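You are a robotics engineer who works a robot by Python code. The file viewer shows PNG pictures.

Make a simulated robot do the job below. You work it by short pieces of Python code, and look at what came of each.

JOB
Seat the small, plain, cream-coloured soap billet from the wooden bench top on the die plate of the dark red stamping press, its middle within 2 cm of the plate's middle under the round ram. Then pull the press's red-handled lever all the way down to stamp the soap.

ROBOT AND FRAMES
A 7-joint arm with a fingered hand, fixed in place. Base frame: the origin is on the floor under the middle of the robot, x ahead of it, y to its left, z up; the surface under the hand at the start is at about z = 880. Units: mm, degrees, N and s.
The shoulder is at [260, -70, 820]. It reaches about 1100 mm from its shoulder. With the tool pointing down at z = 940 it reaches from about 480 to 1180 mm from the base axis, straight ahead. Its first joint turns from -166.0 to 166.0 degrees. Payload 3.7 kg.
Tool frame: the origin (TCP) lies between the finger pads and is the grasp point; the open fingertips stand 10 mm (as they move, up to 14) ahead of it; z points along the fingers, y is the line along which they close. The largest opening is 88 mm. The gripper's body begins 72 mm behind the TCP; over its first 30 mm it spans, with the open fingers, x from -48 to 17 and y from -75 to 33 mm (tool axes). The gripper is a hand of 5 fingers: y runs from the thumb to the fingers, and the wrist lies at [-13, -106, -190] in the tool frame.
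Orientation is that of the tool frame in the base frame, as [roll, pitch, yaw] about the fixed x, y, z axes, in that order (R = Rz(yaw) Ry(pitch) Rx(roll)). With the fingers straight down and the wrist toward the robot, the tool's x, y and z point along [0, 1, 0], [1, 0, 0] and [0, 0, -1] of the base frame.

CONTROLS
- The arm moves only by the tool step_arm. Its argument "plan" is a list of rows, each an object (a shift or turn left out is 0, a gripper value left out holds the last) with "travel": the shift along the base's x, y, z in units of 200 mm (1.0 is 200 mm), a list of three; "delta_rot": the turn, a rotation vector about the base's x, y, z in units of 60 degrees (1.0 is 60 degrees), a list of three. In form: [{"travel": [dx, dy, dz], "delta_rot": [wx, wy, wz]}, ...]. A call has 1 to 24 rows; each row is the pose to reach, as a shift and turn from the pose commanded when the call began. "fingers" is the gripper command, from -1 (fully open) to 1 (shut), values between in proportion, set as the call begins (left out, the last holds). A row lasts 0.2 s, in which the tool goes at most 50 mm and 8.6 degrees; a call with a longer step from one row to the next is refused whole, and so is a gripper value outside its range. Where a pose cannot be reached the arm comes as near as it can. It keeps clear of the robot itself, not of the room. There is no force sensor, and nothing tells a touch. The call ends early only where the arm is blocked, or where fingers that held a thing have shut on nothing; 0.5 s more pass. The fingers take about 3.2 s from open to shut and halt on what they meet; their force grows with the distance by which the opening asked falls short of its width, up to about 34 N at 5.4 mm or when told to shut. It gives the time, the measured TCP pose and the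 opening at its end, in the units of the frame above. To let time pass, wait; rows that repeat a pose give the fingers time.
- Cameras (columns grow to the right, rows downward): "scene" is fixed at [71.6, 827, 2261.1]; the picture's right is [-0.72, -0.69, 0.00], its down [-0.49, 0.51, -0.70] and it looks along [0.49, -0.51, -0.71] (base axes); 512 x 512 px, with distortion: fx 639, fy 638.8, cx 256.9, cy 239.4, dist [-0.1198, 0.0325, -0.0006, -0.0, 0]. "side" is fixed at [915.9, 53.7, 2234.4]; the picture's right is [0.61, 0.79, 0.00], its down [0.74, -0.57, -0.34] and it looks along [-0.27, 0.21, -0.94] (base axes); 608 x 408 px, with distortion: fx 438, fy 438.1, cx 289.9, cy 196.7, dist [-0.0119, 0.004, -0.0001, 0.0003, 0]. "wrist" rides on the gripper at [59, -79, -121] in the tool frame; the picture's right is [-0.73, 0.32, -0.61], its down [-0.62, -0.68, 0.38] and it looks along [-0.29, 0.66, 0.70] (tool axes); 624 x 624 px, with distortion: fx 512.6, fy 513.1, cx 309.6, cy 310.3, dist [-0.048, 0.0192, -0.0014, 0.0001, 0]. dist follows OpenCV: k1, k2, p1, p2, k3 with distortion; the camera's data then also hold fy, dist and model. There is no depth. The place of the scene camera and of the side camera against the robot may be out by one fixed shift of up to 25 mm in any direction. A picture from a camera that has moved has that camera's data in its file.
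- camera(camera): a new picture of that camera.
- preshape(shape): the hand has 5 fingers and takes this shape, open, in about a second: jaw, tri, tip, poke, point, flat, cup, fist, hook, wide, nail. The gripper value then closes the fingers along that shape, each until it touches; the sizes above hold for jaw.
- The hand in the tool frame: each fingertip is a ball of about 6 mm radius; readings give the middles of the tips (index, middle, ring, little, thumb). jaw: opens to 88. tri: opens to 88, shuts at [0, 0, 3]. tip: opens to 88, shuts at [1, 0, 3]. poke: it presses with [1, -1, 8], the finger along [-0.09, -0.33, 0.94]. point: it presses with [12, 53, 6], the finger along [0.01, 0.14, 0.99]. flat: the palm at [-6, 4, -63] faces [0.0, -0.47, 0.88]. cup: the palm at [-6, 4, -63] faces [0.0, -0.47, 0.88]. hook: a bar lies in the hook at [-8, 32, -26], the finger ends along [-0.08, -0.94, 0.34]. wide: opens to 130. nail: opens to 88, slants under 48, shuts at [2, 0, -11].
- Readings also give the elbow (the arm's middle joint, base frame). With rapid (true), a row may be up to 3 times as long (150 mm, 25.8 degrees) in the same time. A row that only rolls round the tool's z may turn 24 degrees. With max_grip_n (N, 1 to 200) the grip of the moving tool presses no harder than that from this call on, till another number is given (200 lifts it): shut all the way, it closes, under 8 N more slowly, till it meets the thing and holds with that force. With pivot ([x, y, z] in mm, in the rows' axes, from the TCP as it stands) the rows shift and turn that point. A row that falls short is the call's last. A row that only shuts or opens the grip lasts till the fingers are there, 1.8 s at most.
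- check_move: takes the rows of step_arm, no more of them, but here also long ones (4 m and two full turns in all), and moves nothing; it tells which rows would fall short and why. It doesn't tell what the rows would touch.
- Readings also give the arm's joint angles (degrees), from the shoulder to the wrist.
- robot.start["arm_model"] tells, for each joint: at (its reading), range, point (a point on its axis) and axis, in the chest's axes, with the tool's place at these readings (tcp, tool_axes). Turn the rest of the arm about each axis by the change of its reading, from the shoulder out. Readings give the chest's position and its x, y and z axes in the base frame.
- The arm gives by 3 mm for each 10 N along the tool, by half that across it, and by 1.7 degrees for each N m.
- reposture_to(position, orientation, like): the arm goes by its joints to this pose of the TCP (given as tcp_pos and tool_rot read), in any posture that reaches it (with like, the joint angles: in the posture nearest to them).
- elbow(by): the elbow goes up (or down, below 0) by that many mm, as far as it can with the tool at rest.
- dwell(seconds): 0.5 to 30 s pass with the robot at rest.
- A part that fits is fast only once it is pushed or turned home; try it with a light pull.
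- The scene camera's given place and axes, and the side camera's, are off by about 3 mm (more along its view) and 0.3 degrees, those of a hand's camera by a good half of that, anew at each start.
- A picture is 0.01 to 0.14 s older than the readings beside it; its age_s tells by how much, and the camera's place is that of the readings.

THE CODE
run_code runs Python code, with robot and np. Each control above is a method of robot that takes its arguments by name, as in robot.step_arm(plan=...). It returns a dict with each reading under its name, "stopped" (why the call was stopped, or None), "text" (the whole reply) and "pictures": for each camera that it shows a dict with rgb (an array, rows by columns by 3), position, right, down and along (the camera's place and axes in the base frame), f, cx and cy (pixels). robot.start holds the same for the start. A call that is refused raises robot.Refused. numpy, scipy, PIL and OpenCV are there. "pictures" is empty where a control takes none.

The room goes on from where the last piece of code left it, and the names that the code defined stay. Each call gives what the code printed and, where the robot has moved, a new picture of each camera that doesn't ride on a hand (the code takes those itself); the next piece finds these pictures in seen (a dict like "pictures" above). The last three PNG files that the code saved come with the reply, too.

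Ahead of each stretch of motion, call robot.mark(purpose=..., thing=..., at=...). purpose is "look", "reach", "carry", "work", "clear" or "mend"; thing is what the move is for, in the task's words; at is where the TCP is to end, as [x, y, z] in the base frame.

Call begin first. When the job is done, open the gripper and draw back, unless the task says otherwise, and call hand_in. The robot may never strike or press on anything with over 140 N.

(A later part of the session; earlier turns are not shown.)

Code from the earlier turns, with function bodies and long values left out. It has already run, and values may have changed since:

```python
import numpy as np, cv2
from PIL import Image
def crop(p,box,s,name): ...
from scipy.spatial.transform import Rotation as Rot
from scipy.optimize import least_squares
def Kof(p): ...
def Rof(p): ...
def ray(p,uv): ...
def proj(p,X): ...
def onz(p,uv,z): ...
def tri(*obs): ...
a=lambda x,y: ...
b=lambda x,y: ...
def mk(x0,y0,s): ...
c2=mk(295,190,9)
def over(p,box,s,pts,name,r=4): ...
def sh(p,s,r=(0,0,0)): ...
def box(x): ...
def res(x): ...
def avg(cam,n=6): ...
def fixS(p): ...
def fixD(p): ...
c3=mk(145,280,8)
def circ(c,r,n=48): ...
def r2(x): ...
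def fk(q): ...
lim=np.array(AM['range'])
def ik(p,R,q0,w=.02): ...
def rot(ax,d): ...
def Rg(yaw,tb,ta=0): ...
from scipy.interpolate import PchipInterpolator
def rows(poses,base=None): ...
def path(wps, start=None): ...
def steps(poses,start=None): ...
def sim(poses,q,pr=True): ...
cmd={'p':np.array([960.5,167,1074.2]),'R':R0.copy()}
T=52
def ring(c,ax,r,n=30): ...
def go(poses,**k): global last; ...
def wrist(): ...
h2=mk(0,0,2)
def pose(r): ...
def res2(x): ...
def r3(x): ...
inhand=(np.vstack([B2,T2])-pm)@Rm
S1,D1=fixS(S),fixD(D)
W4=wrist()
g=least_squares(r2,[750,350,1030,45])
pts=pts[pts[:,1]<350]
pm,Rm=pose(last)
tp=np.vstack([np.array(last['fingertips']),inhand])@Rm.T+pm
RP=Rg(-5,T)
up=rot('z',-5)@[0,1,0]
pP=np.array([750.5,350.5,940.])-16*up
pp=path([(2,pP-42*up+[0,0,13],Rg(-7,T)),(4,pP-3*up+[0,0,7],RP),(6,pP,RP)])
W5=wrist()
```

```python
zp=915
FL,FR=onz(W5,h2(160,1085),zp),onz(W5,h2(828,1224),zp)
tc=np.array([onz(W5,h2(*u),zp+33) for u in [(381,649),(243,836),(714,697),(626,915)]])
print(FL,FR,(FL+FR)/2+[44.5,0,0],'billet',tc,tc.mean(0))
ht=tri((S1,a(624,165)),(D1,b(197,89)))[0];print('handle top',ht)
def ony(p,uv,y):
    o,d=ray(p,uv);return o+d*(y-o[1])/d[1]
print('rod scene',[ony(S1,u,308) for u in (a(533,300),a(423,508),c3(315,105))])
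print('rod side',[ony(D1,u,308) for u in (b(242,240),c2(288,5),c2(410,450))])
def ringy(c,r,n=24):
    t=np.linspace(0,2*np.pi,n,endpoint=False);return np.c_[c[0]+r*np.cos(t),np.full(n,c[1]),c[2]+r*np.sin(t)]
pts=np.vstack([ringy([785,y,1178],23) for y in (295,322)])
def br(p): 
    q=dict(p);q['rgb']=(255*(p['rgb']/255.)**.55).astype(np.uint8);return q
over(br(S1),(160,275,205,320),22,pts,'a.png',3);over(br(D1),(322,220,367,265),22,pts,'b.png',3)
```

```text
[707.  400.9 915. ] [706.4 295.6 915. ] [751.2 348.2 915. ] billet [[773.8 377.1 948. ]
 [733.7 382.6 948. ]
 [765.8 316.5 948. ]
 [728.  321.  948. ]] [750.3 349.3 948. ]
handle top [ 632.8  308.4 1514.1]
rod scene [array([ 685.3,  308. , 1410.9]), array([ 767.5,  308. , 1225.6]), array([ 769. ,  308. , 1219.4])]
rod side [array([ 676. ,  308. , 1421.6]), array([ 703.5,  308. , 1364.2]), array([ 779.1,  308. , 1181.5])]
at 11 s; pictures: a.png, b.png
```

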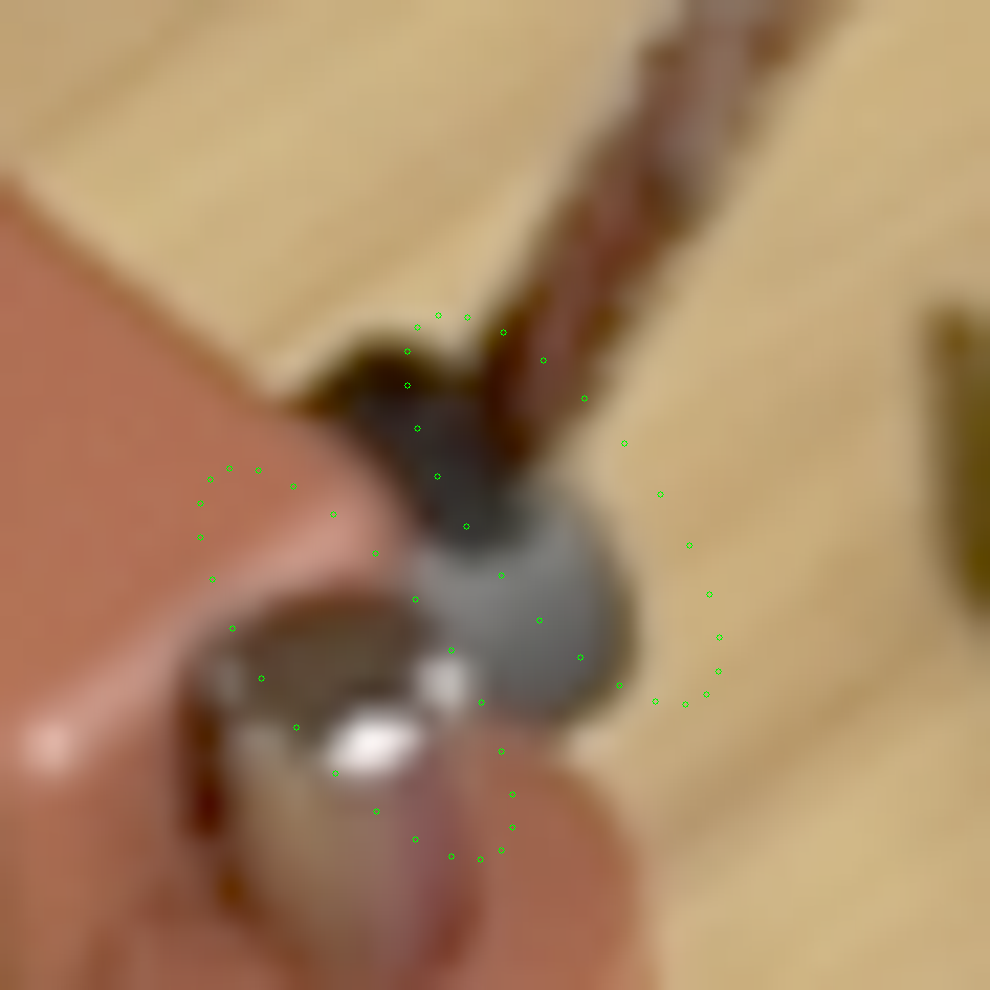

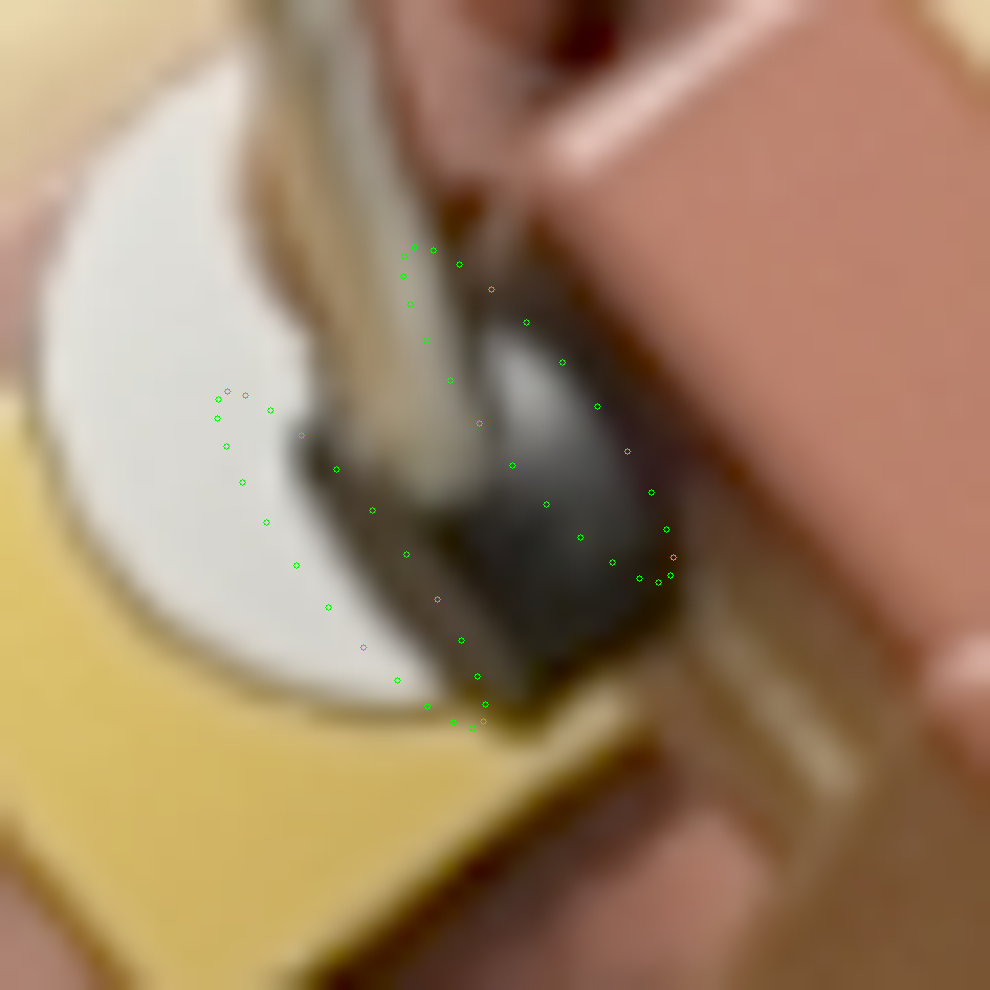

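```python
a5=mk(160,275,22);b5=mk(322,220,22)
eS=[(385,332),(600,520),(635,620),(615,690)];eD=[(293,425),(305,490),(360,580),(435,670),(515,735),(525,680),(450,540)]
def r4(x):
    return [np.linalg.norm(ony(S1,a5(*u),x[1])-x[:3])-x[3] for u in eS]+[.5*(np.linalg.norm(ony(D1,b5(*u),x[1])-x[:3])-x[3]) for u in eD]
g=least_squares(r4,[789,301,1176,21]);print(g.x,g.fun)
print('handle dia',np.linalg.norm(onz(S1,a(586,165),1514)-onz(S1,a(663,165),1514)),np.linalg.norm(onz(D1,b(171,92),1514)-onz(D1,b(224,86),1514)))
print('head',tri((S1,(484,412)),(D1,(155,37))))
PV=np.array([790,308.4,1176.])
def lev(phi,psi,rad=335,deep=6):
    f,s=np.radians([phi,psi]);h=np.array([-np.sin(f),0,np.cos(f)]);n=np.array([np.cos(f),0,np.sin(f)]);Y=np.array([0,1.,0])
    z=np.cos(s)*Y-np.sin(s)*n;y=np.cross(z,h)
    return PV+rad*h+deep*z,np.c_[h,y,z]
for psi in (25,40):
    pH,RH=lev(25,psi)
    pa=path([(3,pP-90*up+[0,0,14],RP),(5,[728,215,1010],RP)])
    pb=path([(11,pH+[25,-95,-15],RH),(13,pH-55*RH[:,2]+[-8,-5,0],RH),(15,pH,RH)],pa[-1])
    arc=[lev(ph,psi) for ph in range(35,130,10)]
    print(psi,steps(pa+pb).T);sim(pa+pb+arc,np.array(last['joint angles']))
    print(robot.check_move(plan=rows((pa+pb)[1::2]+arc))['text'])
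```

```text
3.6 59.1 54.7 50.3 45.9 41.5 37.2 32.8 28.5 24.2 20.  22.8 27.6 26.3 31.3]
 [ 0.   0.   0.   0.   0.   4.6  4.6  4.6  4.6  4.6  4.6  4.6  4.6  4.6  4.6  4.6  0.   0.   0.   0. ]]
[747.8 298.4 941.8] [-26.8   5.3   4.3 124.4 -41.9 -12.9 100.6] el [ 333.9  -29.2 1280.1] wr [ 628.7  150.9 1048.8]
[745.  268.2 946.6] [-22.7   3.    5.  126.3 -52.6 -14.8 109.5] el [ 319.4  -41.3 1283.1] wr [ 625.8  120.7 1053.6]
[741.3 244.9 954. ] [-20.6   0.9   4.3 127.6 -61.4 -16.2 117. ] el [ 304.6  -50.  1285.2] wr [ 622.1   97.4 1061. ]
[735.7 227.3 974.8] [-19.5  -2.    3.2 127.4 -74.4 -16.8 129.3] el [ 283.   -59.5 1287.1] wr [ 616.6   79.8 1081.7]
[ 728.  215. 1010.] [-19.1  -5.6   2.2 125.7 -92.9 -17.4 147.9] el [ 255.6  -69.9 1287.7] wr [ 608.8   67.5 1117. ]
[ 723.4  215.  1073.4] [ -17.7   -8.4    1.9  120.5 -105.2  -23.8  160.7] el [ 234.3  -76.9 1287. ] wr [ 610.4   55.8 1169.7]
[ 718.7  215.1 1132.3] [ -16.6   -9.9    1.3  115.2 -110.1  -30.3  166.6] el [ 222.4  -80.4 1286.1] wr [ 612.8   45.1 1217.7]
[ 713.8  215.2 1186.8] [ -16.2  -10.5    0.3  109.7 -111.7  -36.4  169.7] el [ 217.9  -82.1 1285.7] wr [ 615.9   35.4 1260.9]
[ 708.8  215.3 1236.9] [ -16.1  -10.4   -0.8  104.3 -111.5  -41.9  171.5] el [ 218.9  -82.6 1285.8] wr [ 619.8   26.8 1299.5]
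[ 703.7  215.6 1282.5] [ -16.2   -9.8   -2.    99.  -110.2  -46.8  172.5] el [ 223.9  -82.1 1286.2] wr [ 624.3   19.4 1333.4]
[ 698.5  215.9 1323.7] [ -16.4   -8.8   -3.1   94.1 -108.2  -51.3  173.1] el [ 231.7  -80.8 1286.8] wr [ 629.4   13.2 1362.9]
[ 693.2  216.3 1360.5] [ -16.7   -7.6   -4.1   89.4 -105.6  -55.4  173.4] el [ 241.3  -78.9 1287.3] wr [ 635.1    8.2 1387.9]
[ 687.8  216.7 1392.8] [ -16.9   -6.3   -5.    85.1 -102.5  -59.1  173.3] el [ 251.9  -76.4 1287.7] wr [ 641.3    4.6 1408.6]
[ 682.3  217.3 1420.8] [-17.1  -4.9  -5.8  81.4 -99.1 -62.4 173. ] el [ 262.9  -73.6 1287.7] wr [ 647.9    2.4 1425.1]
[ 676.7  218.  1444.4] [-17.2  -3.5  -6.4  78.2 -95.4 -65.4 172.4] el [ 273.9  -70.7 1287.6] wr [ 654.9    1.5 1437.3]
[ 671.1  218.8 1463.5] [-17.3  -2.2  -6.7  75.6 -91.5 -68.1 171.4] el [ 284.2  -67.7 1287.1] wr [ 662.2    2.1 1445.5]
[ 665.3  233.3 1480.2] [-18.2  -1.6  -5.6  72.5 -93.1 -66.2 174.2] el [ 288.3  -65.1 1286.9] wr [ 656.4   16.6 1462.2]
[ 659.2  259.  1488.4] [-19.9  -1.1  -3.7  70.6 -95.  -62.9 175.9] el [ 292.   -61.4 1286.6] wr [ 650.2   42.2 1470.3]
[ 652.8  284.4 1486.8] [-21.6  -1.   -1.8  70.7 -96.2 -59.5 176. ] el [ 292.3  -58.8 1286.5] wr [ 643.8   67.7 1468.8]
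[ 646.1  313.8 1478.5] [-23.6  -0.9   0.3  71.9 -97.1 -55.5 175.1] el [ 292.   -55.9 1286.5] wr [ 637.2   97.1 1460.5]
[ 595.8  313.8 1449. ] [-25.   -7.7   1.5  83.4 -91.9 -53.  158.3] el [ 240.9  -77.9 1287.3] wr [ 590.1   97.1 1429.6]
[ 551.3  313.8 1411.1] [-26.6 -13.4   2.5  94.1 -86.  -51.7 140.9] el [ 198.7  -98.8 1282.8] wr [ 549.1   97.1 1391.1]
[ 514.1  313.8 1366.1] [-27.8 -18.1   3.6 104.1 -79.5 -51.6 122.9] el [ 165.9 -116.9 1275.8] wr [ 515.4   97.1 1346. ]
[ 485.3  313.8 1315.3] [-28.4 -21.4   4.9 113.4 -73.  -53.2 104.6] el [ 142.6 -129.6 1268.8] wr [ 490.1   97.1 1295.7]
[ 465.8  313.8 1260.3] [-28.3 -23.2   6.4 122.  -67.2 -56.7  86.4] el [ 129.6 -135.  1264.5] wr [ 473.8   97.1 1241.9]
[ 456.1  313.8 1202.7] [-27.5 -23.1   7.8 129.6 -62.7 -61.6  68.5] el [ 129.3 -131.9 1264.8] wr [ 467.2   97.  1186. ]
[ 456.5  313.8 1144.3] [-26.5 -20.6   8.9 136.  -60.  -67.5  50.5] el [ 145.1 -120.2 1270.6] wr [ 470.4   97.  1129.8]
[ 467.1  313.8 1086.8] [-25.2 -15.5   9.6 140.7 -59.4 -73.9  32.4] el [ 180.  -100.2 1279.9] wr [ 483.3   97.  1075. ]
[ 487.5  313.8 1032.1] [-23.9  -8.2   9.5 143.3 -61.  -79.7  14.3] el [ 233.6  -74.3 1287. ] wr [ 505.5   97.  1023.3]
[517.  313.8 981.8] [-22.6   0.4   8.6 143.5 -64.6 -84.2  -2.9] el [ 299.   -47.1 1285.6] wr [536.4  97.  976.2]
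every row is in reach
fingertips at the last pose, as now bent (base frame): [[498.0, 325.0, 994.0], [509.0, 325.0, 1002.0], [521.0, 261.0, 1009.0], [529.0, 256.0, 1016.0], [527.0, 305.0, 960.0]]
40 [[36.2 30.7 24.7 27.8 38.1 61.9 57.7 53.6 49.5 45.4 41.3 37.3 33.4 29.4 25.6 21.7 27.  31.3 25.1 31. ]
 [ 0.   0.   0.   0.   0.   5.3  5.3  5.3  5.3  5.3  5.3  5.3  5.3  5.3  5.3  5.3  0.   0.   0.   0. ]]
[747.8 298.4 941.8] [-26.8   5.3   4.3 124.4 -41.9 -12.9 100.6] el [ 333.9  -29.2 1280.1] wr [ 628.7  150.9 1048.8]
[745.  268.2 946.6] [-22.7   3.    5.  126.3 -52.6 -14.8 109.5] el [ 319.4  -41.3 1283.1] wr [ 625.8  120.7 1053.6]
[741.3 244.9 954. ] [-20.6   0.9   4.3 127.6 -61.4 -16.2 117. ] el [ 304.6  -50.  1285.2] wr [ 622.1   97.4 1061. ]
[735.7 227.3 974.8] [-19.5  -2.    3.2 127.4 -74.4 -16.8 129.3] el [ 283.   -59.5 1287.1] wr [ 616.6   79.8 1081.7]
[ 728.  215. 1010.] [-19.1  -5.6   2.2 125.7 -92.9 -17.4 147.9] el [ 255.6  -69.9 1287.7] wr [ 608.8   67.5 1117. ]
[ 719.   215.  1071.3] [ -17.5   -8.5    1.7  120.6 -106.4  -25.2  161.1] el [ 233.7  -77.1 1287. ] wr [ 610.3   54.  1169.6]
[ 710.7  215.1 1128.4] [ -16.5   -9.9    0.9  115.2 -111.5  -33.2  166.7] el [ 222.3  -80.6 1286.1] wr [ 613.6   41.9 1217.8]
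[ 703.   215.1 1181.4] [ -16.2  -10.3   -0.4  109.4 -113.2  -40.9  169.4] el [ 219.5  -82.1 1285.8] wr [ 618.8   31.1 1261.6]
[ 696.1  215.3 1230.4] [ -16.2   -9.9   -1.7  103.6 -113.1  -47.9  171. ] el [ 223.3  -82.  1286.2] wr [ 625.6   21.8 1301.1]
[ 689.9  215.4 1275.4] [ -16.3   -8.8   -3.    97.7 -111.9  -54.6  172. ] el [ 232.3  -80.5 1286.8] wr [ 634.    14.1 1336.5]
[ 684.5  215.7 1316.3] [ -16.5   -7.1   -4.3   91.7 -109.9  -60.7  172.8] el [ 245.2  -77.7 1287.5] wr [ 644.     8.1 1367.9]
[ 679.9  216.  1353.4] [ -16.6   -5.1   -5.3   85.8 -107.3  -66.4  173.5] el [ 261.3  -73.8 1287.8] wr [ 655.3    3.8 1395.4]
[ 676.1  216.3 1386.5] [ -16.5   -2.7   -6.2   80.  -104.1  -71.8  174.1] el [ 279.9  -68.9 1287.4] wr [ 667.9    1.2 1419.1]
[ 673.2  216.8 1415.8] [ -16.3   -0.1   -6.7   74.3 -100.6  -76.6  174.9] el [ 300.6  -63.4 1286. ] wr [ 681.7    0.5 1439.2]
[ 671.1  217.4 1441.3] [-15.8   2.7  -7.   68.6 -96.7 -81.  175.7] el [ 322.9  -57.6 1283.4] wr [ 696.5    1.6 1455.7]
[ 669.9  218.  1463. ] [-15.2   5.8  -6.9  62.9 -92.6 -84.9 176.6] el [ 346.6  -51.7 1279.4] wr [ 712.3    4.5 1468.9]
[ 669.5  236.2 1482.9] [-16.5   7.7  -6.2  57.3 -93.7 -83.2 180.4] el [ 361.1  -44.8 1276.1] wr [ 711.9   22.7 1488.8]
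[ 669.   265.9 1492.9] [-19.    9.6  -5.1  53.2 -95.6 -80.2 182.9] el [ 373.8  -35.  1272.4] wr [ 711.3   52.4 1498.8]
[ 661.2  289.5 1490.1] [-21.3   9.2  -4.1  54.2 -97.2 -77.3 182.7] el [ 369.2  -30.7 1273.2] wr [ 703.5   76.1 1496. ]
[ 644.9  313.  1478. ] [-24.    7.1  -2.8  58.9 -98.6 -73.6 180.6] el [ 351.4  -31.8 1277.2] wr [ 687.3   99.5 1483.9]
[ 594.7  313.  1448.2] [-25.7  -0.9  -1.4  71.8 -99.2 -70.  166.1] el [ 291.8  -56.  1286.5] wr [ 635.4   99.5 1461.4]
[ 550.4  313.  1410.2] [-27.1  -7.7   0.2  83.4 -98.8 -66.3 151.7] el [ 241.3  -79.6 1287.3] wr [ 588.2   99.5 1430.2]
[ 513.4  313.  1365. ] [-28.3 -13.5   1.7  94.1 -97.3 -62.6 136.9] el [ 199.7 -101.3 1282.8] wr [ 547.1   99.5 1391.3]
[ 484.8  313.  1314.1] [-29.5 -18.1   2.9 104.2 -94.6 -59.3 121.2] el [ 167.4 -120.  1275.8] wr [ 513.4   99.5 1345.9]
[ 465.4  313.  1259. ] [-30.5 -21.4   4.  113.5 -90.6 -56.6 104.4] el [ 145.4 -134.3 1268.9] wr [ 488.1   99.5 1295.3]
[ 455.9  313.  1201.4] [-31.2 -23.1   4.9 122.1 -85.3 -54.9  86. ] el [ 134.5 -142.1 1264.8] wr [ 472.    99.5 1241.1]
[ 456.6  313.  1143. ] [-31.2 -22.9   5.7 129.7 -79.1 -54.7  66.3] el [ 135.8 -140.5 1265.4] wr [ 465.6   99.5 1184.9]
[ 467.4  313.  1085.6] [-30.3 -20.3   6.6 136.1 -72.8 -56.5  45.6] el [ 151.7 -128.  1271.3] wr [ 469.    99.5 1128.4]
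[ 488.   313.  1030.9] [-28.9 -15.2   7.1 140.8 -67.4 -60.   24.7] el [ 185.5 -105.4 1280.4] wr [ 482.1   99.5 1073.4]
[517.8 313.  980.7] [-27.3  -7.9   6.9 143.4 -63.9 -64.5   4.6] el [ 237.5  -76.1 1287.2] wr [ 504.6   99.5 1021.5]
every row is in reach
fingertips at the last pose, as now bent (base frame): [[501.0, 329.0, 989.0], [512.0, 329.0, 997.0], [515.0, 267.0, 1018.0], [522.0, 262.0, 1026.0], [527.0, 298.0, 961.0]]
at 11 s; pictures: scene, side
```

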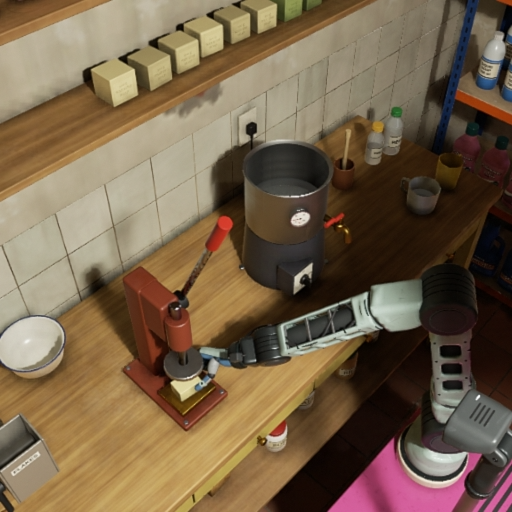

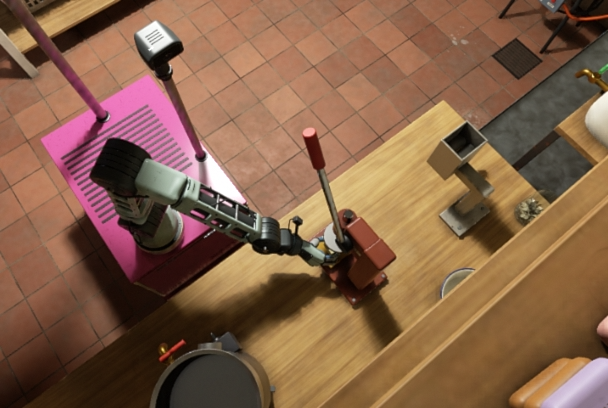

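```python
print(g.x,g.fun)
print('handle dia',np.linalg.norm(onz(S1,a(586,165),1514)-onz(S1,a(663,165),1514)),np.linalg.norm(onz(D1,b(171,92),1514)-onz(D1,b(224,86),1514)))
print('head',tri((S1,(484,412)),(D1,(155,37))))
lim0=lim.copy();lim[6]=[-165,165]
for psi in (15,25,32,40):
    q,e=ik(*lev(25,psi),[-24,7,-3,59,-98,-73,164]);print(psi,q,round(e,1),fk(q)[2][3])
lim=lim0
print('bench edge',onz(S1,(290,402),879),onz(D1,(300,215),879))
```

```text
[ 790.3  299.6 1177.3   21.6] [-0.5  0.5 -0.4 -0.1 -0.4 -0.1  0.1  0.3  0.6 -0.7  1.1]
handle dia 25.52806872303046 24.262724953228556
head (array([ 151.3,  227.1, 1370.5]), [3.1, 3.1])
15 [-32.6  -5.5  -5.   81.  -89.9 -41.6 165. ] 12.9 [ 259.1  -75.1 1287.7]
25 [-30.1  -2.2  -5.7  77.2 -89.9 -54.  165. ] 26.6 [ 283.1  -61.6 1287.1]
32 [-26.    0.4  -3.3  74.1 -90.1 -62.  165. ] 36.7 [ 301.7  -52.5 1285.6]
40 [-31.    3.4 -10.1  70.4 -90.  -70.8 165. ] 48.8 [ 322.9  -41.  1282.6]
bench edge [558.7 189.9 879. ] [600.  333.3 879. ]
at 11 s; pictures: none, as the robot has not moved
```

```python
PV=np.array([790.2,308.4,1177.])
PSI=37;pH,RH=lev(25,PSI)
preH=pH-62*RH[:,2]+[-12,-10,-8]
for y1,y2 in ((-18,-21),(-20,-22),(-22,-23)):
    pa=path([(2,pP-48*up+[-1,0,7],Rg(-9,T)),(4,[735,240,968],Rg(y1,T)),(7,[722,222,1090],Rg(y2,T)),(16,[676,222,1465],RH),(18,preH,RH)])
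    print(steps(pa).T);q=sim(pa+[(pH,RH)],np.array(last['joint angles']))
q=sim([lev(ph,PSI) for ph in range(35,130,10)],q)
```

```text
-2.5  -1.2 129.   17.1  -7.3  49. ] el [ 278.6  -59.7 1287.3] wr [ 585.7  123.  1075. ]
[730.7 230.9 997.6] [-20.   -5.6   9.6 127.5  32.9  -2.9  33.9] el [ 253.4  -65.1 1287.7] wr [ 579.4  116.6 1104.6]
[ 726.4  224.5 1043.7] [  5.1 -10.5  30.9 123.7  36.7   5.8  32.5] el [ 212.3  -44.2 1284.6] wr [ 573.2  112.8 1150.7]
[ 722.  222. 1090.] [ 13.9 -14.6  36.5 119.2  33.1  13.6  38.2] el [ 183.5  -25.4 1279.3] wr [ 566.8  113.  1197. ]
[ 717.2  222.  1133.8] [ -1.6 -13.6  20.4 115.8  44.7  18.   22.5] el [ 188.2  -57.4 1282. ] wr [ 573.6   89.5 1229.8]
[ 712.2  222.  1181.7] [ -8.1 -13.3  11.9 111.1  54.   25.5  10.9] el [ 191.9  -71.1 1282.8] wr [ 583.3   68.2 1266. ]
[ 707.   222.  1231.7] [-10.6 -12.5   7.1 105.4  59.8  34.3   4.4] el [ 199.8  -76.1 1283.8] wr [ 595.6   49.4 1303.9]
[ 701.7  222.  1281.9] [-11.8 -10.9   3.8  98.9  64.   43.4   0.7] el [ 213.6  -76.9 1285.4] wr [ 610.4   33.6 1341.5]
[ 696.4  222.  1330.2] [-12.4  -8.5   1.3  91.7  67.9  52.2  -1.3] el [ 233.   -75.1 1286.9] wr [ 627.2   21.  1377.3]
[ 691.1  222.  1374.6] [-12.7  -5.5  -0.6  84.3  72.   60.5  -2.4] el [ 257.1  -71.2 1287.8] wr [ 645.8   11.9 1409.4]
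[ 685.9  222.  1413.2] [-12.6  -2.1  -1.8  76.9  76.6  68.2  -2.9] el [ 284.5  -66.  1287.1] wr [ 665.8    6.4 1436.1]
[ 680.8  222.  1444. ] [-12.2   1.5  -2.4  70.   81.6  75.1  -3.3] el [ 313.4  -60.3 1284.6] wr [ 686.8    4.7 1455.6]
[ 676.  222. 1465.] [-11.7   5.   -2.2  64.2  86.8  81.1  -4. ] el [ 341.5  -54.9 1280.4] wr [ 708.3    6.7 1466.1]
[ 671.5  233.2 1478.4] [-12.6   5.7  -1.7  61.3  85.8  79.8  -1.6] el [ 346.2  -52.1 1279.5] wr [ 703.8   17.8 1479.6]
[ 667.2  253.7 1486.9] [-14.4   6.4  -0.6  59.1  84.3  77.5   0.2] el [ 350.8  -47.3 1278.3] wr [ 699.5   38.4 1488. ]
[ 645.4  313.2 1479.1] [-19.7   5.4   2.6  61.5  80.7  69.7  -0.3] el [ 340.3  -39.4 1279.9] wr [ 677.6   97.9 1480.2]
[[24.2 24.4 28.2 24.4 31.3 46.7 46.6 44.1 48.2 50.3 50.4 48.6 44.8 39.  31.2 21.5 18.  22.6]
 [ 2.   2.   5.5  5.5  0.7  0.7  0.7  7.9  7.9  7.9  7.9  7.9  7.9  7.9  7.9  7.9  0.   0. ]]
[746.9 310.5 942.2] [-33.5   5.6  -0.3 123.8 -28.5 -11.2  89.9] el [ 333.1  -22.1 1279.6] wr [ 622.7  167.3 1049.2]
[743.9 286.7 947. ] [-32.8   3.4  -1.3 125.8 -27.9 -10.8  89.5] el [ 318.7  -33.4 1282.6] wr [ 614.8  147.9 1054. ]
[739.7 259.9 954.8] [-36.9   0.3  -5.8 128.1  -3.7  -8.9  68.2] el [ 298.   -46.9 1285.7] wr [ 597.9  134.1 1061.8]
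[735. 240. 968.] [-33.2  -2.6  -1.5 129.1  34.7  -8.4  33. ] el [ 277.9  -59.8 1287.3] wr [ 581.7  128.3 1075. ]
[730.7 230.9 997.6] [-21.3  -5.7   9.2 127.5  58.6  -4.4   9.5] el [ 253.   -65.7 1287.7] wr [ 576.2  121.  1104.6]
[ 726.4  224.5 1043.7] [ 34.4 -17.3  53.6 123.8  71.6  13.5   2.5] el [ 184.2   22.9 1272.1] wr [ 570.6  116.4 1150.6]
[ 722.  222. 1090.] [ 40.8 -23.9  53.4 119.2  64.4  23.6  12.8] el [ 156.7   63.8 1256.1] wr [ 564.9  115.7 1197. ]
[ 717.2  222.  1133.8] [ 34.4 -21.   45.7 115.9  68.3  29.1   5.2] el [ 161.5   33.7 1265.3] wr [ 571.6   91.7 1229.8]
[ 712.2  222.  1181.7] [ 31.  -19.1  40.1 111.3  71.2  36.7   0.3] el [ 169.    16.2 1270.6] wr [ 581.3   69.9 1266. ]
[ 707.   222.  1231.7] [ 29.1 -16.9  36.4 105.6  73.   44.6  -2.4] el [ 181.8    2.  1275.5] wr [ 593.7   50.7 1303.8]
[ 701.7  222.  1281.9] [ 27.8 -14.2  33.9  99.   74.5  52.1  -3.5] el [ 200.   -11.8 1280.2] wr [ 608.6   34.4 1341.5]
[ 696.4  222.  1330.2] [ 26.8 -10.8  32.7  91.9  75.9  58.9  -3.8] el [ 223.3  -26.1 1284.2] wr [ 625.7   21.5 1377.3]
[ 691.1  222.  1374.6] [25.8 -6.9 32.5 84.4 77.4 64.8 -3.6] el [ 250.9  -40.6 1286.7] wr [ 644.6   12.1 1409.4]
[ 685.9  222.  1413.2] [24.7 -2.7 33.2 77.  78.8 69.7 -3.2] el [ 281.7  -54.7 1287. ] wr [ 665.     6.5 1436.1]
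[ 680.8  222.  1444. ] [23.2  1.8 34.6 70.  80.  73.8 -3.1] el [ 314.3  -67.4 1284.6] wr [ 686.3    4.7 1455.6]
[ 676.  222. 1465.] [21.4  6.1 36.4 64.2 81.3 77.4 -3.6] el [ 346.3  -77.1 1279.7] wr [ 708.3    6.7 1466.1]
[ 671.5  233.2 1478.4] [19.7  6.8 37.1 61.3 79.3 75.8 -1.1] el [ 352.2  -76.1 1278.6] wr [ 703.8   17.8 1479.6]
[ 667.2  253.7 1486.9] [17.   7.7 38.2 59.1 76.7 73.   0.9] el [ 358.9  -73.1 1277.2] wr [ 699.5   38.4 1488. ]
[ 645.4  313.2 1479.1] [11.9  6.8 40.6 61.5 74.1 65.8  0.6] el [ 350.7  -61.4 1278.9] wr [ 677.6   97.9 1480.2]
[[24.2 24.4 28.2 24.4 31.3 46.7 46.6 44.1 48.2 50.3 50.4 48.6 44.8 39.  31.2 21.5 18.  22.6]
 [ 2.   2.   6.5  6.5  0.3  0.3  0.3  8.   8.   8.   8.   8.   8.   8.   8.   8.   0.   0. ]]
[746.9 310.5 942.2] [-33.5   5.6  -0.3 123.8 -28.5 -11.2  89.9] el [ 333.1  -22.1 1279.6] wr [ 622.7  167.3 1049.2]
[743.9 286.7 947. ] [-32.8   3.4  -1.3 125.8 -27.9 -10.8  89.5] el [ 318.7  -33.4 1282.6] wr [ 614.8  147.9 1054. ]
[739.7 259.9 954.8] [-38.7   0.2  -7.1 128.1   4.6  -8.9  60.7] el [ 297.4  -46.9 1285.7] wr [ 595.7  136.6 1061.8]
[735. 240. 968.] [-35.6  -2.7  -2.9 129.2  47.9 -10.1  21.4] el [ 277.7  -60.1 1287.3] wr [ 577.9  133.7 1075. ]
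[730.7 230.9 997.6] [-29.   -5.6   2.9 127.6  72.   -7.   -2.9] el [ 255.4  -70.3 1287.7] wr [ 573.   125.6 1104.6]
[ 726.4  224.5 1043.7] [-34.4  -8.9  -2.4 123.8 122.5  -8.9 -54.1] el [ 235.6  -89.  1286.7] wr [ 568.1  120.  1150.6]
[ 722.  222. 1090.] [-45.2 -11.4 -11.2 119.2 137.  -15.7 -69.7] el [ 229.1 -112.9 1284.8] wr [ 563.1  118.5 1196.9]
[ 717.2  222.  1133.8] [-62.2 -14.8 -27.2 115.9 152.1 -14.9 -90.2] el [ 238.5 -152.3 1280. ] wr [ 569.6   94.  1229.8]
[ 712.2  222.  1181.7] [ -79.1  -19.5  -40.4  111.4  159.7  -17.2 -103.4] el [ 263.2 -198.4 1269.8] wr [ 579.2   71.7 1266. ]
[ 707.   222.  1231.7] [ -92.4  -24.7  -48.2  105.7  162.6  -21.2 -111.8] el [ 298.3 -238.5 1254.8] wr [ 591.7   52.  1303.8]
[ 701.7  222.  1281.9] [-103.1  -29.7  -52.3   99.2  164.1  -25.9 -118.2] el [ 339.8 -265.9 1237.4] wr [ 606.8   35.4 1341.4]
[ 696.4  222.  1330.2] [-112.6  -33.9  -54.4   92.   165.1  -30.9 -123.8] el [ 384.1 -278.7 1220. ] wr [ 624.1   22.1 1377.2]
[ 691.1  222.  1374.6] [-121.5  -37.5  -55.3   84.6  166.   -36.1 -129. ] el [ 427.9 -278.  1204.2] wr [ 643.4   12.4 1409.3]
[ 685.9  222.  1413.2] [-129.8  -40.3  -55.5   77.1  167.   -41.3 -133.9] el [ 468.6 -265.9 1190.3] wr [ 664.1    6.6 1436. ]
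[ 680.8  222.  1444. ] [-137.7  -42.8  -55.2   70.1  168.   -46.2 -138.8] el [ 504.7 -246.3 1178. ] wr [ 685.9    4.7 1455.5]
[ 676.  222. 1465.] [-144.7  -45.1  -54.2   64.2  169.1  -50.7 -143.6] el [ 535.7 -223.3 1165.8] wr [ 708.2    6.7 1466.1]
[ 671.5  233.2 1478.4] [-146.8  -43.4  -55.3   61.3  169.1  -51.5 -143. ] el [ 532.8 -207.3 1174.7] wr [ 703.7   17.8 1479.6]
[ 667.2  253.7 1486.9] [-149.7  -41.8  -57.2   59.1  168.8  -51.3 -142.5] el [ 531.5 -188.2 1182.5] wr [ 699.4   38.4 1488. ]
[ 645.4  313.2 1479.1] [-153.7  -39.6  -60.5   61.5  168.3  -45.6 -140.8] el [ 528.7 -162.1 1192. ] wr [ 677.6   97.9 1480.2]
[ 595.1  313.2 1449.3] [-146.1  -40.7  -53.4   74.1  165.5  -38.4 -145.5] el [ 515.8 -201.2 1189.4] wr [ 626.6   97.9 1456. ]
[ 550.8  313.2 1411.3] [-140.3  -42.2  -47.8   85.5  161.6  -31.7 -149.5] el [ 505.  -233.3 1183.8] wr [ 580.6   97.9 1423.4]
[ 513.7  313.2 1366.2] [-135.5  -43.7  -43.8   96.1  157.2  -25.1 -153.2] el [ 495.  -260.3 1177.3] wr [ 541.    97.9 1383.3]
[ 485.1  313.2 1315.3] [-131.4  -45.   -41.3  105.9  152.5  -18.5 -156.8] el [ 484.4 -282.7 1171.4] wr [ 509.    97.9 1336.9]
[ 465.7  313.2 1260.2] [-127.6  -45.7  -40.4  115.1  147.4  -11.4 -160.7] el [ 471.9 -300.6 1167.9] wr [ 485.5   97.9 1285.6]
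[ 456.2  313.2 1202.6] [-123.9  -45.5  -41.   123.5  142.    -3.6 -165. ] el [ 456.2 -312.9 1168.7] wr [ 471.3   97.9 1231.1]
[ 456.8  313.2 1144.2] [-120.2  -44.   -43.6  130.9  136.7    5.4 -170.5] el [ 436.9 -316.8 1176.2] wr [ 466.7   97.9 1174.9]
[ 467.5  313.2 1086.8] [-117.1  -40.7  -48.4  137.   131.9   15.7 -177.9] el [ 417.2 -307.8 1191.2] wr [ 472.    97.9 1118.7]
[ 488.1  313.2 1032.2] [-116.6  -35.9  -56.6  141.3  127.5   26.8 -187.3] el [ 405.7 -282.7 1210.6] wr [ 487.    97.9 1064.4]
[517.9 313.2 981.9] [-120.7  -30.4  -69.6  143.4  122.8   37.9 -197.9] el [ 408.2 -242.3 1229.1] wr [ 511.1   97.9 1013.4]
at 11 s; pictures: none, as the robot has not moved
```

```python
qn=np.array(last['joint angles'])
pa=path([(2,pP-48*up+[-1,0,7],Rg(-8,T)),(4,[735,240,962],Rg(-15,T)),(5,[730,222,980],Rg(-19,T))])
qa=sim(pa,qn)
qb,e=ik(preH,RH,[-15,6,0,59,84,77,0]);print(qb,e)
handpts=np.array([[x,y,z] for x in(-48,20) for y,z in((62,9),(62,-40),(-57,9),(33,-72))]+[[75,-85,-125]])
def clear(p,R,phi=25):
    X=handpts@R.T+p;h=np.array([-np.sin(np.radians(phi)),0,np.cos(np.radians(phi))])
    s=np.clip((X-PV)@h,0,373);return np.linalg.norm(X-PV-np.outer(s,h),axis=1).min(),X[:,1].max()
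pj=[]
for s in np.linspace(0,1,15)[1:]:
    p,R,J,_=fk(qa+(qb-qa)*s);pj.append((p,R));print(round(s,2),p,np.round(clear(p,R)),J[5])
print(steps(pj,pa[-1]).T)
q=sim(pj,qa)
```

```text
[746.9 310.5 942.7] [-32.2   5.6   0.9 123.7 -31.1 -11.3  92. ] el [ 333.8  -23.  1279.5] wr [ 624.   166.2 1049.7]
[743.9 286.7 947. ] [-30.5   3.5   0.7 125.7 -33.3 -11.3  94. ] el [ 320.2  -34.2 1282.5] wr [ 617.2  145.7 1054. ]
[739.8 262.5 952.9] [-31.5   0.9  -1.4 127.7 -24.6 -10.   86.8] el [ 302.3  -45.5 1285.2] wr [ 604.8  129.4 1059.9]
[735. 240. 962.] [-30.6  -1.9  -1.4 129.3 -12.5  -8.1  76.2] el [ 283.3  -57.6 1287. ] wr [ 592.1  115.4 1069. ]
[730. 222. 980.] [-20.   -5.1   8.7 129.7   8.5  -5.2  57.6] el [ 257.8  -64.2 1287.7] wr [ 578.7  107.7 1087. ]
[-14.3   6.4  -0.5  59.1  84.2  77.5   0.2] 8.912580726885766e-05
0.07 [ 749.1  224.3 1003.2] [172. 262.] [ 600.3  110.8 1114.4]
0.14 [ 764.7  228.4 1028.5] [149. 266.] [ 620.2  112.2 1142.6]
0.21 [ 776.8  234.3 1056.3] [125. 270.] [ 638.4  112.  1171.5]
0.29 [ 785.7  241.6 1086.9] [ 92. 275.] [ 654.8  110.2 1201. ]
0.36 [ 791.3  249.7 1120.5] [ 64. 280.] [ 669.2  107.  1230.7]
0.43 [ 793.4  258.  1157.2] [ 47. 284.] [ 681.6  102.6 1260.7]
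0.5 [ 792.   265.8 1196.6] [ 34. 287.] [ 691.8   97.  1290.7]
0.57 [ 786.7  272.3 1238.4] [ 26. 290.] [ 699.7   90.3 1320.6]
0.64 [ 777.3  276.7 1281.9] [ 25. 300.] [ 705.4   82.9 1350.2]
0.71 [ 763.6  278.6 1326. ] [ 29. 308.] [ 708.9   74.7 1379.3]
0.79 [ 745.5  277.4 1369.7] [ 38. 312.] [ 709.9   66.  1407.8]
0.86 [ 723.2  272.9 1411.9] [ 50. 312.] [ 708.7   56.9 1435.5]
0.93 [ 696.9  265.  1451.4] [ 67. 307.] [ 705.2   47.7 1462.3]
1.0 [ 667.2  253.7 1486.9] [ 64. 298.] [ 699.5   38.4 1488. ]
[[30.1 30.  30.9 32.7 35.1 37.7 40.2 42.6 44.7 46.2 47.3 47.9 48.  47.7]
 [ 2.6  2.6  2.9  3.4  4.   4.6  5.3  6.1  6.8  7.4  8.1  8.7  9.3  9.9]]
[ 749.1  224.3 1003.2] [-20.3  -4.3   7.3 124.6   8.7   0.7  58.8] el [ 264.6  -62.8 1287.7] wr [ 600.3  110.8 1114.4]
[ 764.7  228.4 1028.5] [-29.2  -3.4  -2.3 119.6  13.4   6.4  55.1] el [ 273.1  -64.8 1287.6] wr [ 620.2  112.2 1142.6]
[ 776.8  234.3 1056.3] [-32.5  -2.6  -6.5 114.6  21.4  12.2  48.3] el [ 279.7  -63.3 1287.3] wr [ 638.4  112.  1171.5]
[ 785.7  241.6 1086.9] [-33.2  -1.8  -8.4 109.5  28.5  18.1  42.7] el [ 285.7  -60.7 1287. ] wr [ 654.8  110.2 1201. ]
[ 791.3  249.7 1120.5] [-33.2  -1.   -9.6 104.5  34.8  24.1  37.7] el [ 291.7  -57.8 1286.5] wr [ 669.2  107.  1230.7]
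[ 793.4  258.  1157.2] [-32.8  -0.2 -10.4  99.4  40.9  30.2  33.1] el [ 297.7  -55.  1286. ] wr [ 681.6  102.6 1260.7]
[ 792.   265.8 1196.6] [-32.1   0.7 -11.1  94.4  46.7  36.2  28.7] el [ 303.8  -52.2 1285.4] wr [ 691.8   97.  1290.7]
[ 786.7  272.3 1238.4] [-31.3   1.5 -11.5  89.3  52.5  42.3  24.4] el [ 309.9  -49.7 1284.7] wr [ 699.7   90.3 1320.6]
[ 777.3  276.7 1281.9] [-30.3   2.3 -11.9  84.3  58.1  48.4  20.2] el [ 316.2  -47.3 1283.8] wr [ 705.4   82.9 1350.2]
[ 763.6  278.6 1326. ] [-29.2   3.2 -12.1  79.3  63.8  54.6  16.1] el [ 322.6  -45.2 1282.9] wr [ 708.9   74.7 1379.3]
[ 745.5  277.4 1369.7] [-28.    4.  -12.3  74.2  69.4  60.6  12.1] el [ 329.2  -43.5 1281.9] wr [ 709.9   66.  1407.8]
[ 723.2  272.9 1411.9] [-26.7   4.8 -12.3  69.2  75.   66.7   8.1] el [ 335.8  -42.  1280.8] wr [ 708.7   56.9 1435.5]
[ 696.9  265.  1451.4] [-25.2   5.7 -12.1  64.1  80.6  72.7   4.1] el [ 342.5  -41.  1279.6] wr [ 705.2   47.7 1462.3]
[ 667.2  253.7 1486.9] [-23.7   6.5 -11.9  59.1  86.2  78.6   0.1] el [ 349.3  -40.4 1278.3] wr [ 699.5   38.4 1488. ]
at 11 s; pictures: none, as the robot has not moved
```

```python
def wristpose(p,w,q0):
    s=least_squares(lambda x:fk([x[0],x[1],0,x[2],*w])[0]-p,[q0[0],q0[1],q0[3]])
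    q=np.array([s.x[0],s.x[1],0,s.x[2],*w]);return q,fk(q)[1]
pa=path([(2,pP-48*up+[-1,0,7],Rg(-8,T)),(4,[735,240,962],Rg(-15,T))])
N=15
fp=PchipInterpolator([0,1,2,3,12,13,14,15],np.array([[735,240,962],[732,225,980],[729,217,1012],[726,214,1054],[680,214,1425],[675,222,1456],[671,236,1477],preH]))
fw=PchipInterpolator([0,1,2,3,13,15],np.array([[-12,-8,76],[-6,-5.3,70],[0,-.5,65],[7,6.5,59],[80,75,3],[84.2,77.5,.2]]))
q=qn;pb=[]
for t in range(1,N+1):
    q,R=wristpose(fp(t),fw(t),q);pb.append((fp(t),R))
pb[-1]=(preH,RH)
print(steps(pa+pb).T);print([int(clear(*x)[0]) for x in pb]);q=sim(pa+pb,qn)
q=sim([lev(ph,PSI) for ph in range(25,130,10)],q)
print(robot.check_move(plan=rows(pa+pb))['text'])
```

```text
[[24.3 24.3 24.7 25.3 23.6 33.1 42.2 42.5 43.4 43.8 43.8 43.2 42.1 40.6 38.5 35.9 32.4 25.6 20.6]
 [ 1.5  1.5  3.5  3.5  2.   1.5  1.3  2.5  3.8  5.   6.1  7.1  8.   8.5  8.6  8.   7.3  5.9  4.3]]
[196, 179, 148, 120, 98, 89, 83, 78, 75, 74, 76, 79, 76, 70, 64]
[746.9 310.5 942.7] [-32.2   5.6   0.9 123.7 -31.1 -11.3  92. ] el [ 333.8  -23.  1279.5] wr [ 624.   166.2 1049.7]
[743.9 286.7 947. ] [-30.5   3.5   0.7 125.7 -33.3 -11.3  94. ] el [ 320.2  -34.2 1282.5] wr [ 617.2  145.7 1054. ]
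[740.  263.2 953.3] [-31.6   0.9  -1.4 127.6 -24.4  -9.9  86.6] el [ 302.5  -45.3 1285.2] wr [ 604.9  130.2 1060.3]
[735. 240. 962.] [-30.7  -1.9  -1.4 129.3 -12.5  -8.1  76.2] el [ 283.3  -57.6 1287. ] wr [ 592.1  115.4 1069. ]
[732. 225. 980.] [-27.7  -4.5   0.8 129.2  -6.7  -5.3  70.7] el [ 264.3  -67.3 1287.7] wr [ 584.5  105.9 1087. ]
[ 729.  217. 1012.] [-27.7  -7.4   0.4 127.1  -6.4  -0.5  71.5] el [ 243.9  -78.3 1287.4] wr [ 579.1  100.3 1118.3]
[ 726.  214. 1054.] [-34.7  -9.9  -6.1 123.1  -5.2   6.5  70.7] el [ 230.6  -95.9 1286.1] wr [ 577.4   96.3 1161.1]
[ 722.1  214.  1096.3] [-41.6 -11.7 -12.3 118.4  -0.5  13.5  66.7] el [ 225.3 -113.  1284.5] wr [ 578.6   90.8 1204.2]
[ 717.7  214.  1139.5] [-47.9 -13.  -18.3 113.1   5.8  20.5  61.2] el [ 225.5 -128.  1282.9] wr [ 583.    81.2 1247.3]
[ 712.7  214.  1183.1] [-53.8 -13.8 -24.3 107.5  13.1  27.3  54.7] el [ 230.3 -140.1 1281.5] wr [ 590.3   67.7 1288. ]
[ 707.4  214.  1226.5] [-59.7 -14.1 -30.6 101.9  21.1  33.7  47.4] el [ 238.7 -149.  1280.6] wr [ 600.2   51.7 1324.3]
[ 701.9  214.  1269.4] [-65.6 -14.  -37.3  96.4  29.7  39.6  39.4] el [ 249.9 -154.  1280.1] wr [ 612.3   35.2 1355.5]
[ 696.3  214.  1311.2] [-71.5 -13.4 -44.3  91.1  38.6  45.5  31. ] el [ 262.9 -154.1 1280.2] wr [ 626.2   20.4 1382. ]
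[ 690.7  214.  1351.3] [-77.4 -12.1 -51.8  85.7  47.8  51.6  22.5] el [ 276.5 -147.7 1281. ] wr [ 641.1    8.9 1405.1]
[ 685.2  214.  1389.5] [-83.   -9.7 -60.2  80.2  57.3  58.4  14.6] el [ 289.2 -132.2 1282.7] wr [ 655.6    1.5 1426.6]
[ 680.  214. 1425.] [-88.1  -5.5 -70.8  74.4  68.2  66.5   7.6] el [ 298.7 -102.4 1285.1] wr [ 667.9   -2.2 1447.9]
[ 675.  222. 1456.] [-82.7   5.8 -81.4  68.3  88.6  81.2   2.4] el [ 308.1  -22.5 1282.9] wr [ 679.1    4.7 1468.4]
[ 671.  236. 1477.] [-71.7  11.  -76.8  62.8  98.9  87.4   1.4] el [ 329.7   10.4 1275.5] wr [ 690.2   19.2 1482.5]
[ 667.2  253.7 1486.9] [-66.6  13.8 -73.6  59.1 104.8  89.9   1.1] el [ 346.    26.9 1269.5] wr [ 699.5   38.4 1488. ]
[ 645.4  313.2 1479.1] [-77.9  12.9 -75.2  61.5 100.1  82.   -0.2] el [ 323.8   33.3 1271.8] wr [ 677.6   97.9 1480.2]
[ 595.1  313.2 1449.3] [-105.3   -8.4  -68.3   74.1   69.2   57.6  -12.5] el [ 311.8 -111.2 1283.1] wr [ 626.7   97.9 1456.1]
[ 550.8  313.2 1411.3] [-99.7 -17.8 -49.8  85.5  59.4  44.9 -22.3] el [ 311.5 -180.2 1271.7] wr [ 580.7   97.9 1423.4]
[ 513.7  313.2 1366.2] [-98.9 -24.1 -41.6  96.   56.4  35.4 -33.9] el [ 312.7 -226.  1257.9] wr [ 541.1   97.9 1383.3]
[ 485.1  313.2 1315.3] [-101.6  -29.7  -38.   105.9   55.8   26.2  -47. ] el [ 326.2 -263.  1241.1] wr [ 509.1   97.9 1336.9]
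[ 465.7  313.2 1260.2] [-108.3  -35.4  -37.9  115.1   55.4   16.   -60.8] el [ 361.1 -293.1 1218.7] wr [ 485.6   97.9 1285.6]
[ 456.2  313.2 1202.6] [-118.2  -42.2  -40.4  123.5   52.1    4.6  -72.8] el [ 421.1 -312.4 1186.6] wr [ 471.3   97.9 1231.1]
[ 456.8  313.2 1144.2] [-127.1  -48.8  -44.2  130.9   44.2   -5.5  -80.8] el [ 483.5 -316.7 1149.1] wr [ 466.8   97.9 1174.9]
[ 467.5  313.2 1086.8] [-133.2  -54.4  -49.5  137.    34.5  -12.5  -87.4] el [ 532.2 -313.4 1113. ] wr [ 472.1   97.9 1118.8]
[ 488.1  313.2 1032.2] [-137.2  -59.4  -56.4  141.3   24.2  -16.6  -94.5] el [ 569.7 -309.3 1077. ] wr [ 487.    97.9 1064.4]
[517.9 313.2 981.9] [-139.7  -64.2  -64.5  143.5   13.7  -18.2 -102.6] el [ 599.  -307.7 1038.9] wr [ 511.2   97.9 1013.5]
every row is in reach
fingertips at the last pose, as now bent (base frame): [[678.0, 269.0, 1500.0], [684.0, 269.0, 1487.0], [702.0, 206.0, 1480.0], [708.0, 201.0, 1472.0], [645.0, 240.0, 1479.0]]
at 11 s; pictures: scene, side
```

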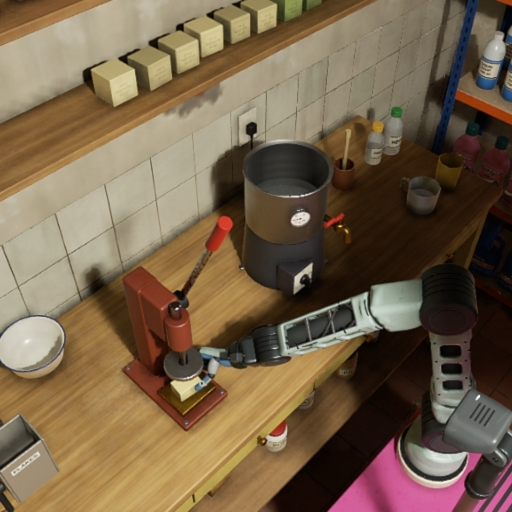

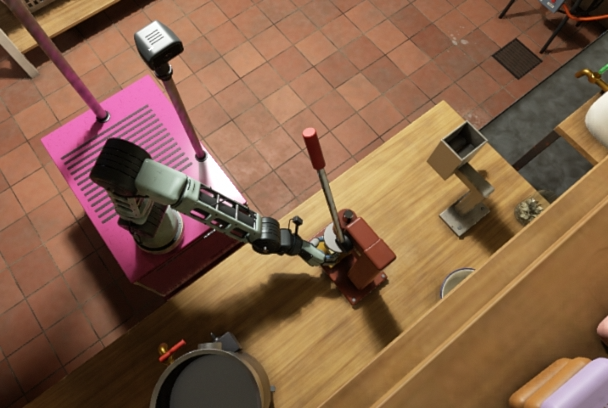

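```python
def simq(poses,q):
    out=[]
    for p,R in poses:
        for _ in range(14):
            pp,RR,J,A=fk(q);e=np.r_[(p-pp)/300,Rot.from_matrix(R@RR.T).as_rotvec()]
            Jm=np.vstack([np.cross(A,pp-J).T/300,A.T]);n=np.linalg.norm(e)
            if n<1e-4:break
            if n>.04:e*=.04/n
            q=q+np.degrees(Jm.T@np.linalg.solve(Jm@Jm.T+1e-5*np.eye(6),e))
        out.append(q)
    return np.array(out)
def variant(c,m):
    fw=PchipInterpolator([0,1,2,3,7,15],np.array([[-12,-8,76],[.6*c-4,-5.3,69-.6*c],[c,-.5,65-c],[c+8,6.5,58-c],[m,38,66-m*.9],[84.2,77.5,.2]]))
    q=qn;pb=[]
    for t in range(1,N+1):
        q,R=wristpose(fp(t),fw(t),q);pb.append((fp(t),R))
    pb[-1]=(preH,RH);return pb
for c in (10,20,30):
  for m in (50,62):
    pb=variant(c,m);o=[]
    for dy in (-.6,0,.6):
        Q=simq([(p,rot('z',dy)@R) for p,R in pa+pb],qn);o.append((int(np.abs(np.diff(Q,axis=0)).sum()),int(Q[:,2].min()),int(Q[:,2].max()),int(Q[-1,2]),int(Q[-1,5])))
    print(c,m,steps(pa+pb).max(0),min(int(clear(*x)[0]) for x in pb),o)
print(simq([lev(ph,PSI) for ph in range(25,130,10)],qb))
```

```text
10 50 [43.8  7.3] 64 [(564, -53, 5, -53, 83), (564, -86, 3, -86, 57), (529, -69, 3, -69, 52)]
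10 62 [43.8  7.1] 64 [(631, -72, 5, -70, 87), (543, -78, 3, -78, 54), (523, -66, 3, -66, 51)]
20 50 [43.8  7.4] 64 [(571, -55, 5, -55, 83), (571, -85, 5, -85, 57), (539, -69, 4, -69, 52)]
20 62 [43.8  6.7] 64 [(665, -81, 5, -76, 89), (551, -77, 5, -77, 53), (533, -66, 4, -66, 51)]
30 50 [43.8  8.1] 64 [(580, -56, 7, -55, 84), (582, -85, 7, -85, 57), (551, -70, 6, -70, 52)]
30 62 [43.8  6.7] 64 [(647, -102, 7, -102, 63), (559, -76, 7, -76, 53), (543, -66, 6, -66, 51)]
[[ -19.6    5.4    2.7   61.5   80.7   69.7   -0.3]
 [ -20.6   -2.3    3.7   74.1   82.1   66.9  -15.1]
 [ -21.7   -8.9    4.8   85.5   84.1   64.2  -30. ]
 [ -22.9  -14.5    5.7   96.    86.9   61.7  -45.4]
 [ -24.   -19.     6.6  105.9   90.4   59.6  -61.6]
 [ -24.9  -22.1    7.6  115.1   94.9   58.3  -78.8]
 [ -25.3  -23.5    8.7  123.5  100.    58.   -97.1]
 [ -24.9  -22.9    9.8  130.9  105.4   59.1 -116.5]
 [ -23.9  -19.9   11.   137.   110.4   61.6 -136.5]
 [ -22.5  -14.3   11.8  141.3  114.2   65.2 -156.8]
 [ -21.1   -6.6   11.9  143.4  116.1   69.1 -176.5]]
at 11 s; pictures: none, as the robot has not moved
```

```python
pa=path([(2,pP-48*up+[0,0,7],Rg(-8,T)),(4,[742,240,962],Rg(-15,T)),(5,[746,222,980],Rg(-19,T))])
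qa=simq(pa,qn)[-1];print(qa)
ss=PchipInterpolator([0,7,12,16],[0,.54,.85,1])(np.arange(1,17))
pb=[fk(qa+(qb-qa)*s+np.r_[4.8*np.sin(np.pi*s**1.3),np.zeros(6)])[:2] for s in ss]
pb=[(p,Rot.from_matrix(R).as_matrix()) for p,R in pb];pb[-1]=(preH,RH)
print(steps(pa+pb).T);print([(int(clear(*x)[0]),int(clear(*x)[1])) for x in pb]);print(np.array([p for p,R in pb]).T)
for dy in (-.6,0,.6):
    Q=simq([(p,rot('z',dy)@R) for p,R in pa+pb],qn);print(int(np.abs(np.diff(Q,axis=0)).sum()),Q[:,2].min().round(),Q[:,2].max().round(),Q[-1])
print(robot.check_move(plan=rows(pa+pb))['text'])
```

```text
[-23.8  -3.3   4.  128.    4.   -5.2  61.4]
[[24.3 24.2 25.1 24.3 25.8 37.2 35.7 35.1 35.6 36.8 38.4 39.9 42.3 44.4 44.5 42.3 37.7 33.4 30.5 26.8 22.4]
 [ 1.5  1.5  3.5  3.5  4.   3.4  3.   3.   3.4  4.   4.7  5.4  6.2  7.   7.5  7.5  7.   6.4  6.1  5.5  4.7]]
[(158, 255), (140, 251), (112, 248), (84, 245), (67, 244), (65, 243), (66, 243), (67, 243), (68, 254), (67, 267), (67, 278), (67, 286), (70, 292), (74, 296), (72, 298), (64, 298)]
[[ 771.1  791.6  807.3  818.6  825.4  827.6  825.   817.3  804.3  786.7  766.   744.7  723.8  703.2  683.9  667.2]
 [ 217.3  213.1  210.6  210.1  211.7  215.1  220.2  226.5  233.7  240.7  246.6  250.9  253.5  254.7  254.6  253.7]
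 [1007.1 1036.  1067.3 1101.  1137.2 1175.3 1214.9 1255.9 1297.7 1338.  1374.4 1405.2 1431.1 1453.5 1472.1 1486.9]]
469 -4.0 22.0 [ 3.9  6.4 21.4 59.5 80.2 74.6  0.5]
481 -20.0 4.0 [-28.2   6.6 -17.4  59.1  87.2  79.2   0. ]
636 -62.0 4.0 [-55.4   9.9 -53.9  58.7  96.6  85.4   0.3]
every row is in reach
fingertips at the last pose, as now bent (base frame): [[678.0, 269.0, 1500.0], [684.0, 269.0, 1487.0], [702.0, 206.0, 1480.0], [708.0, 201.0, 1472.0], [645.0, 240.0, 1479.0]]
at 11 s; pictures: scene, side
```

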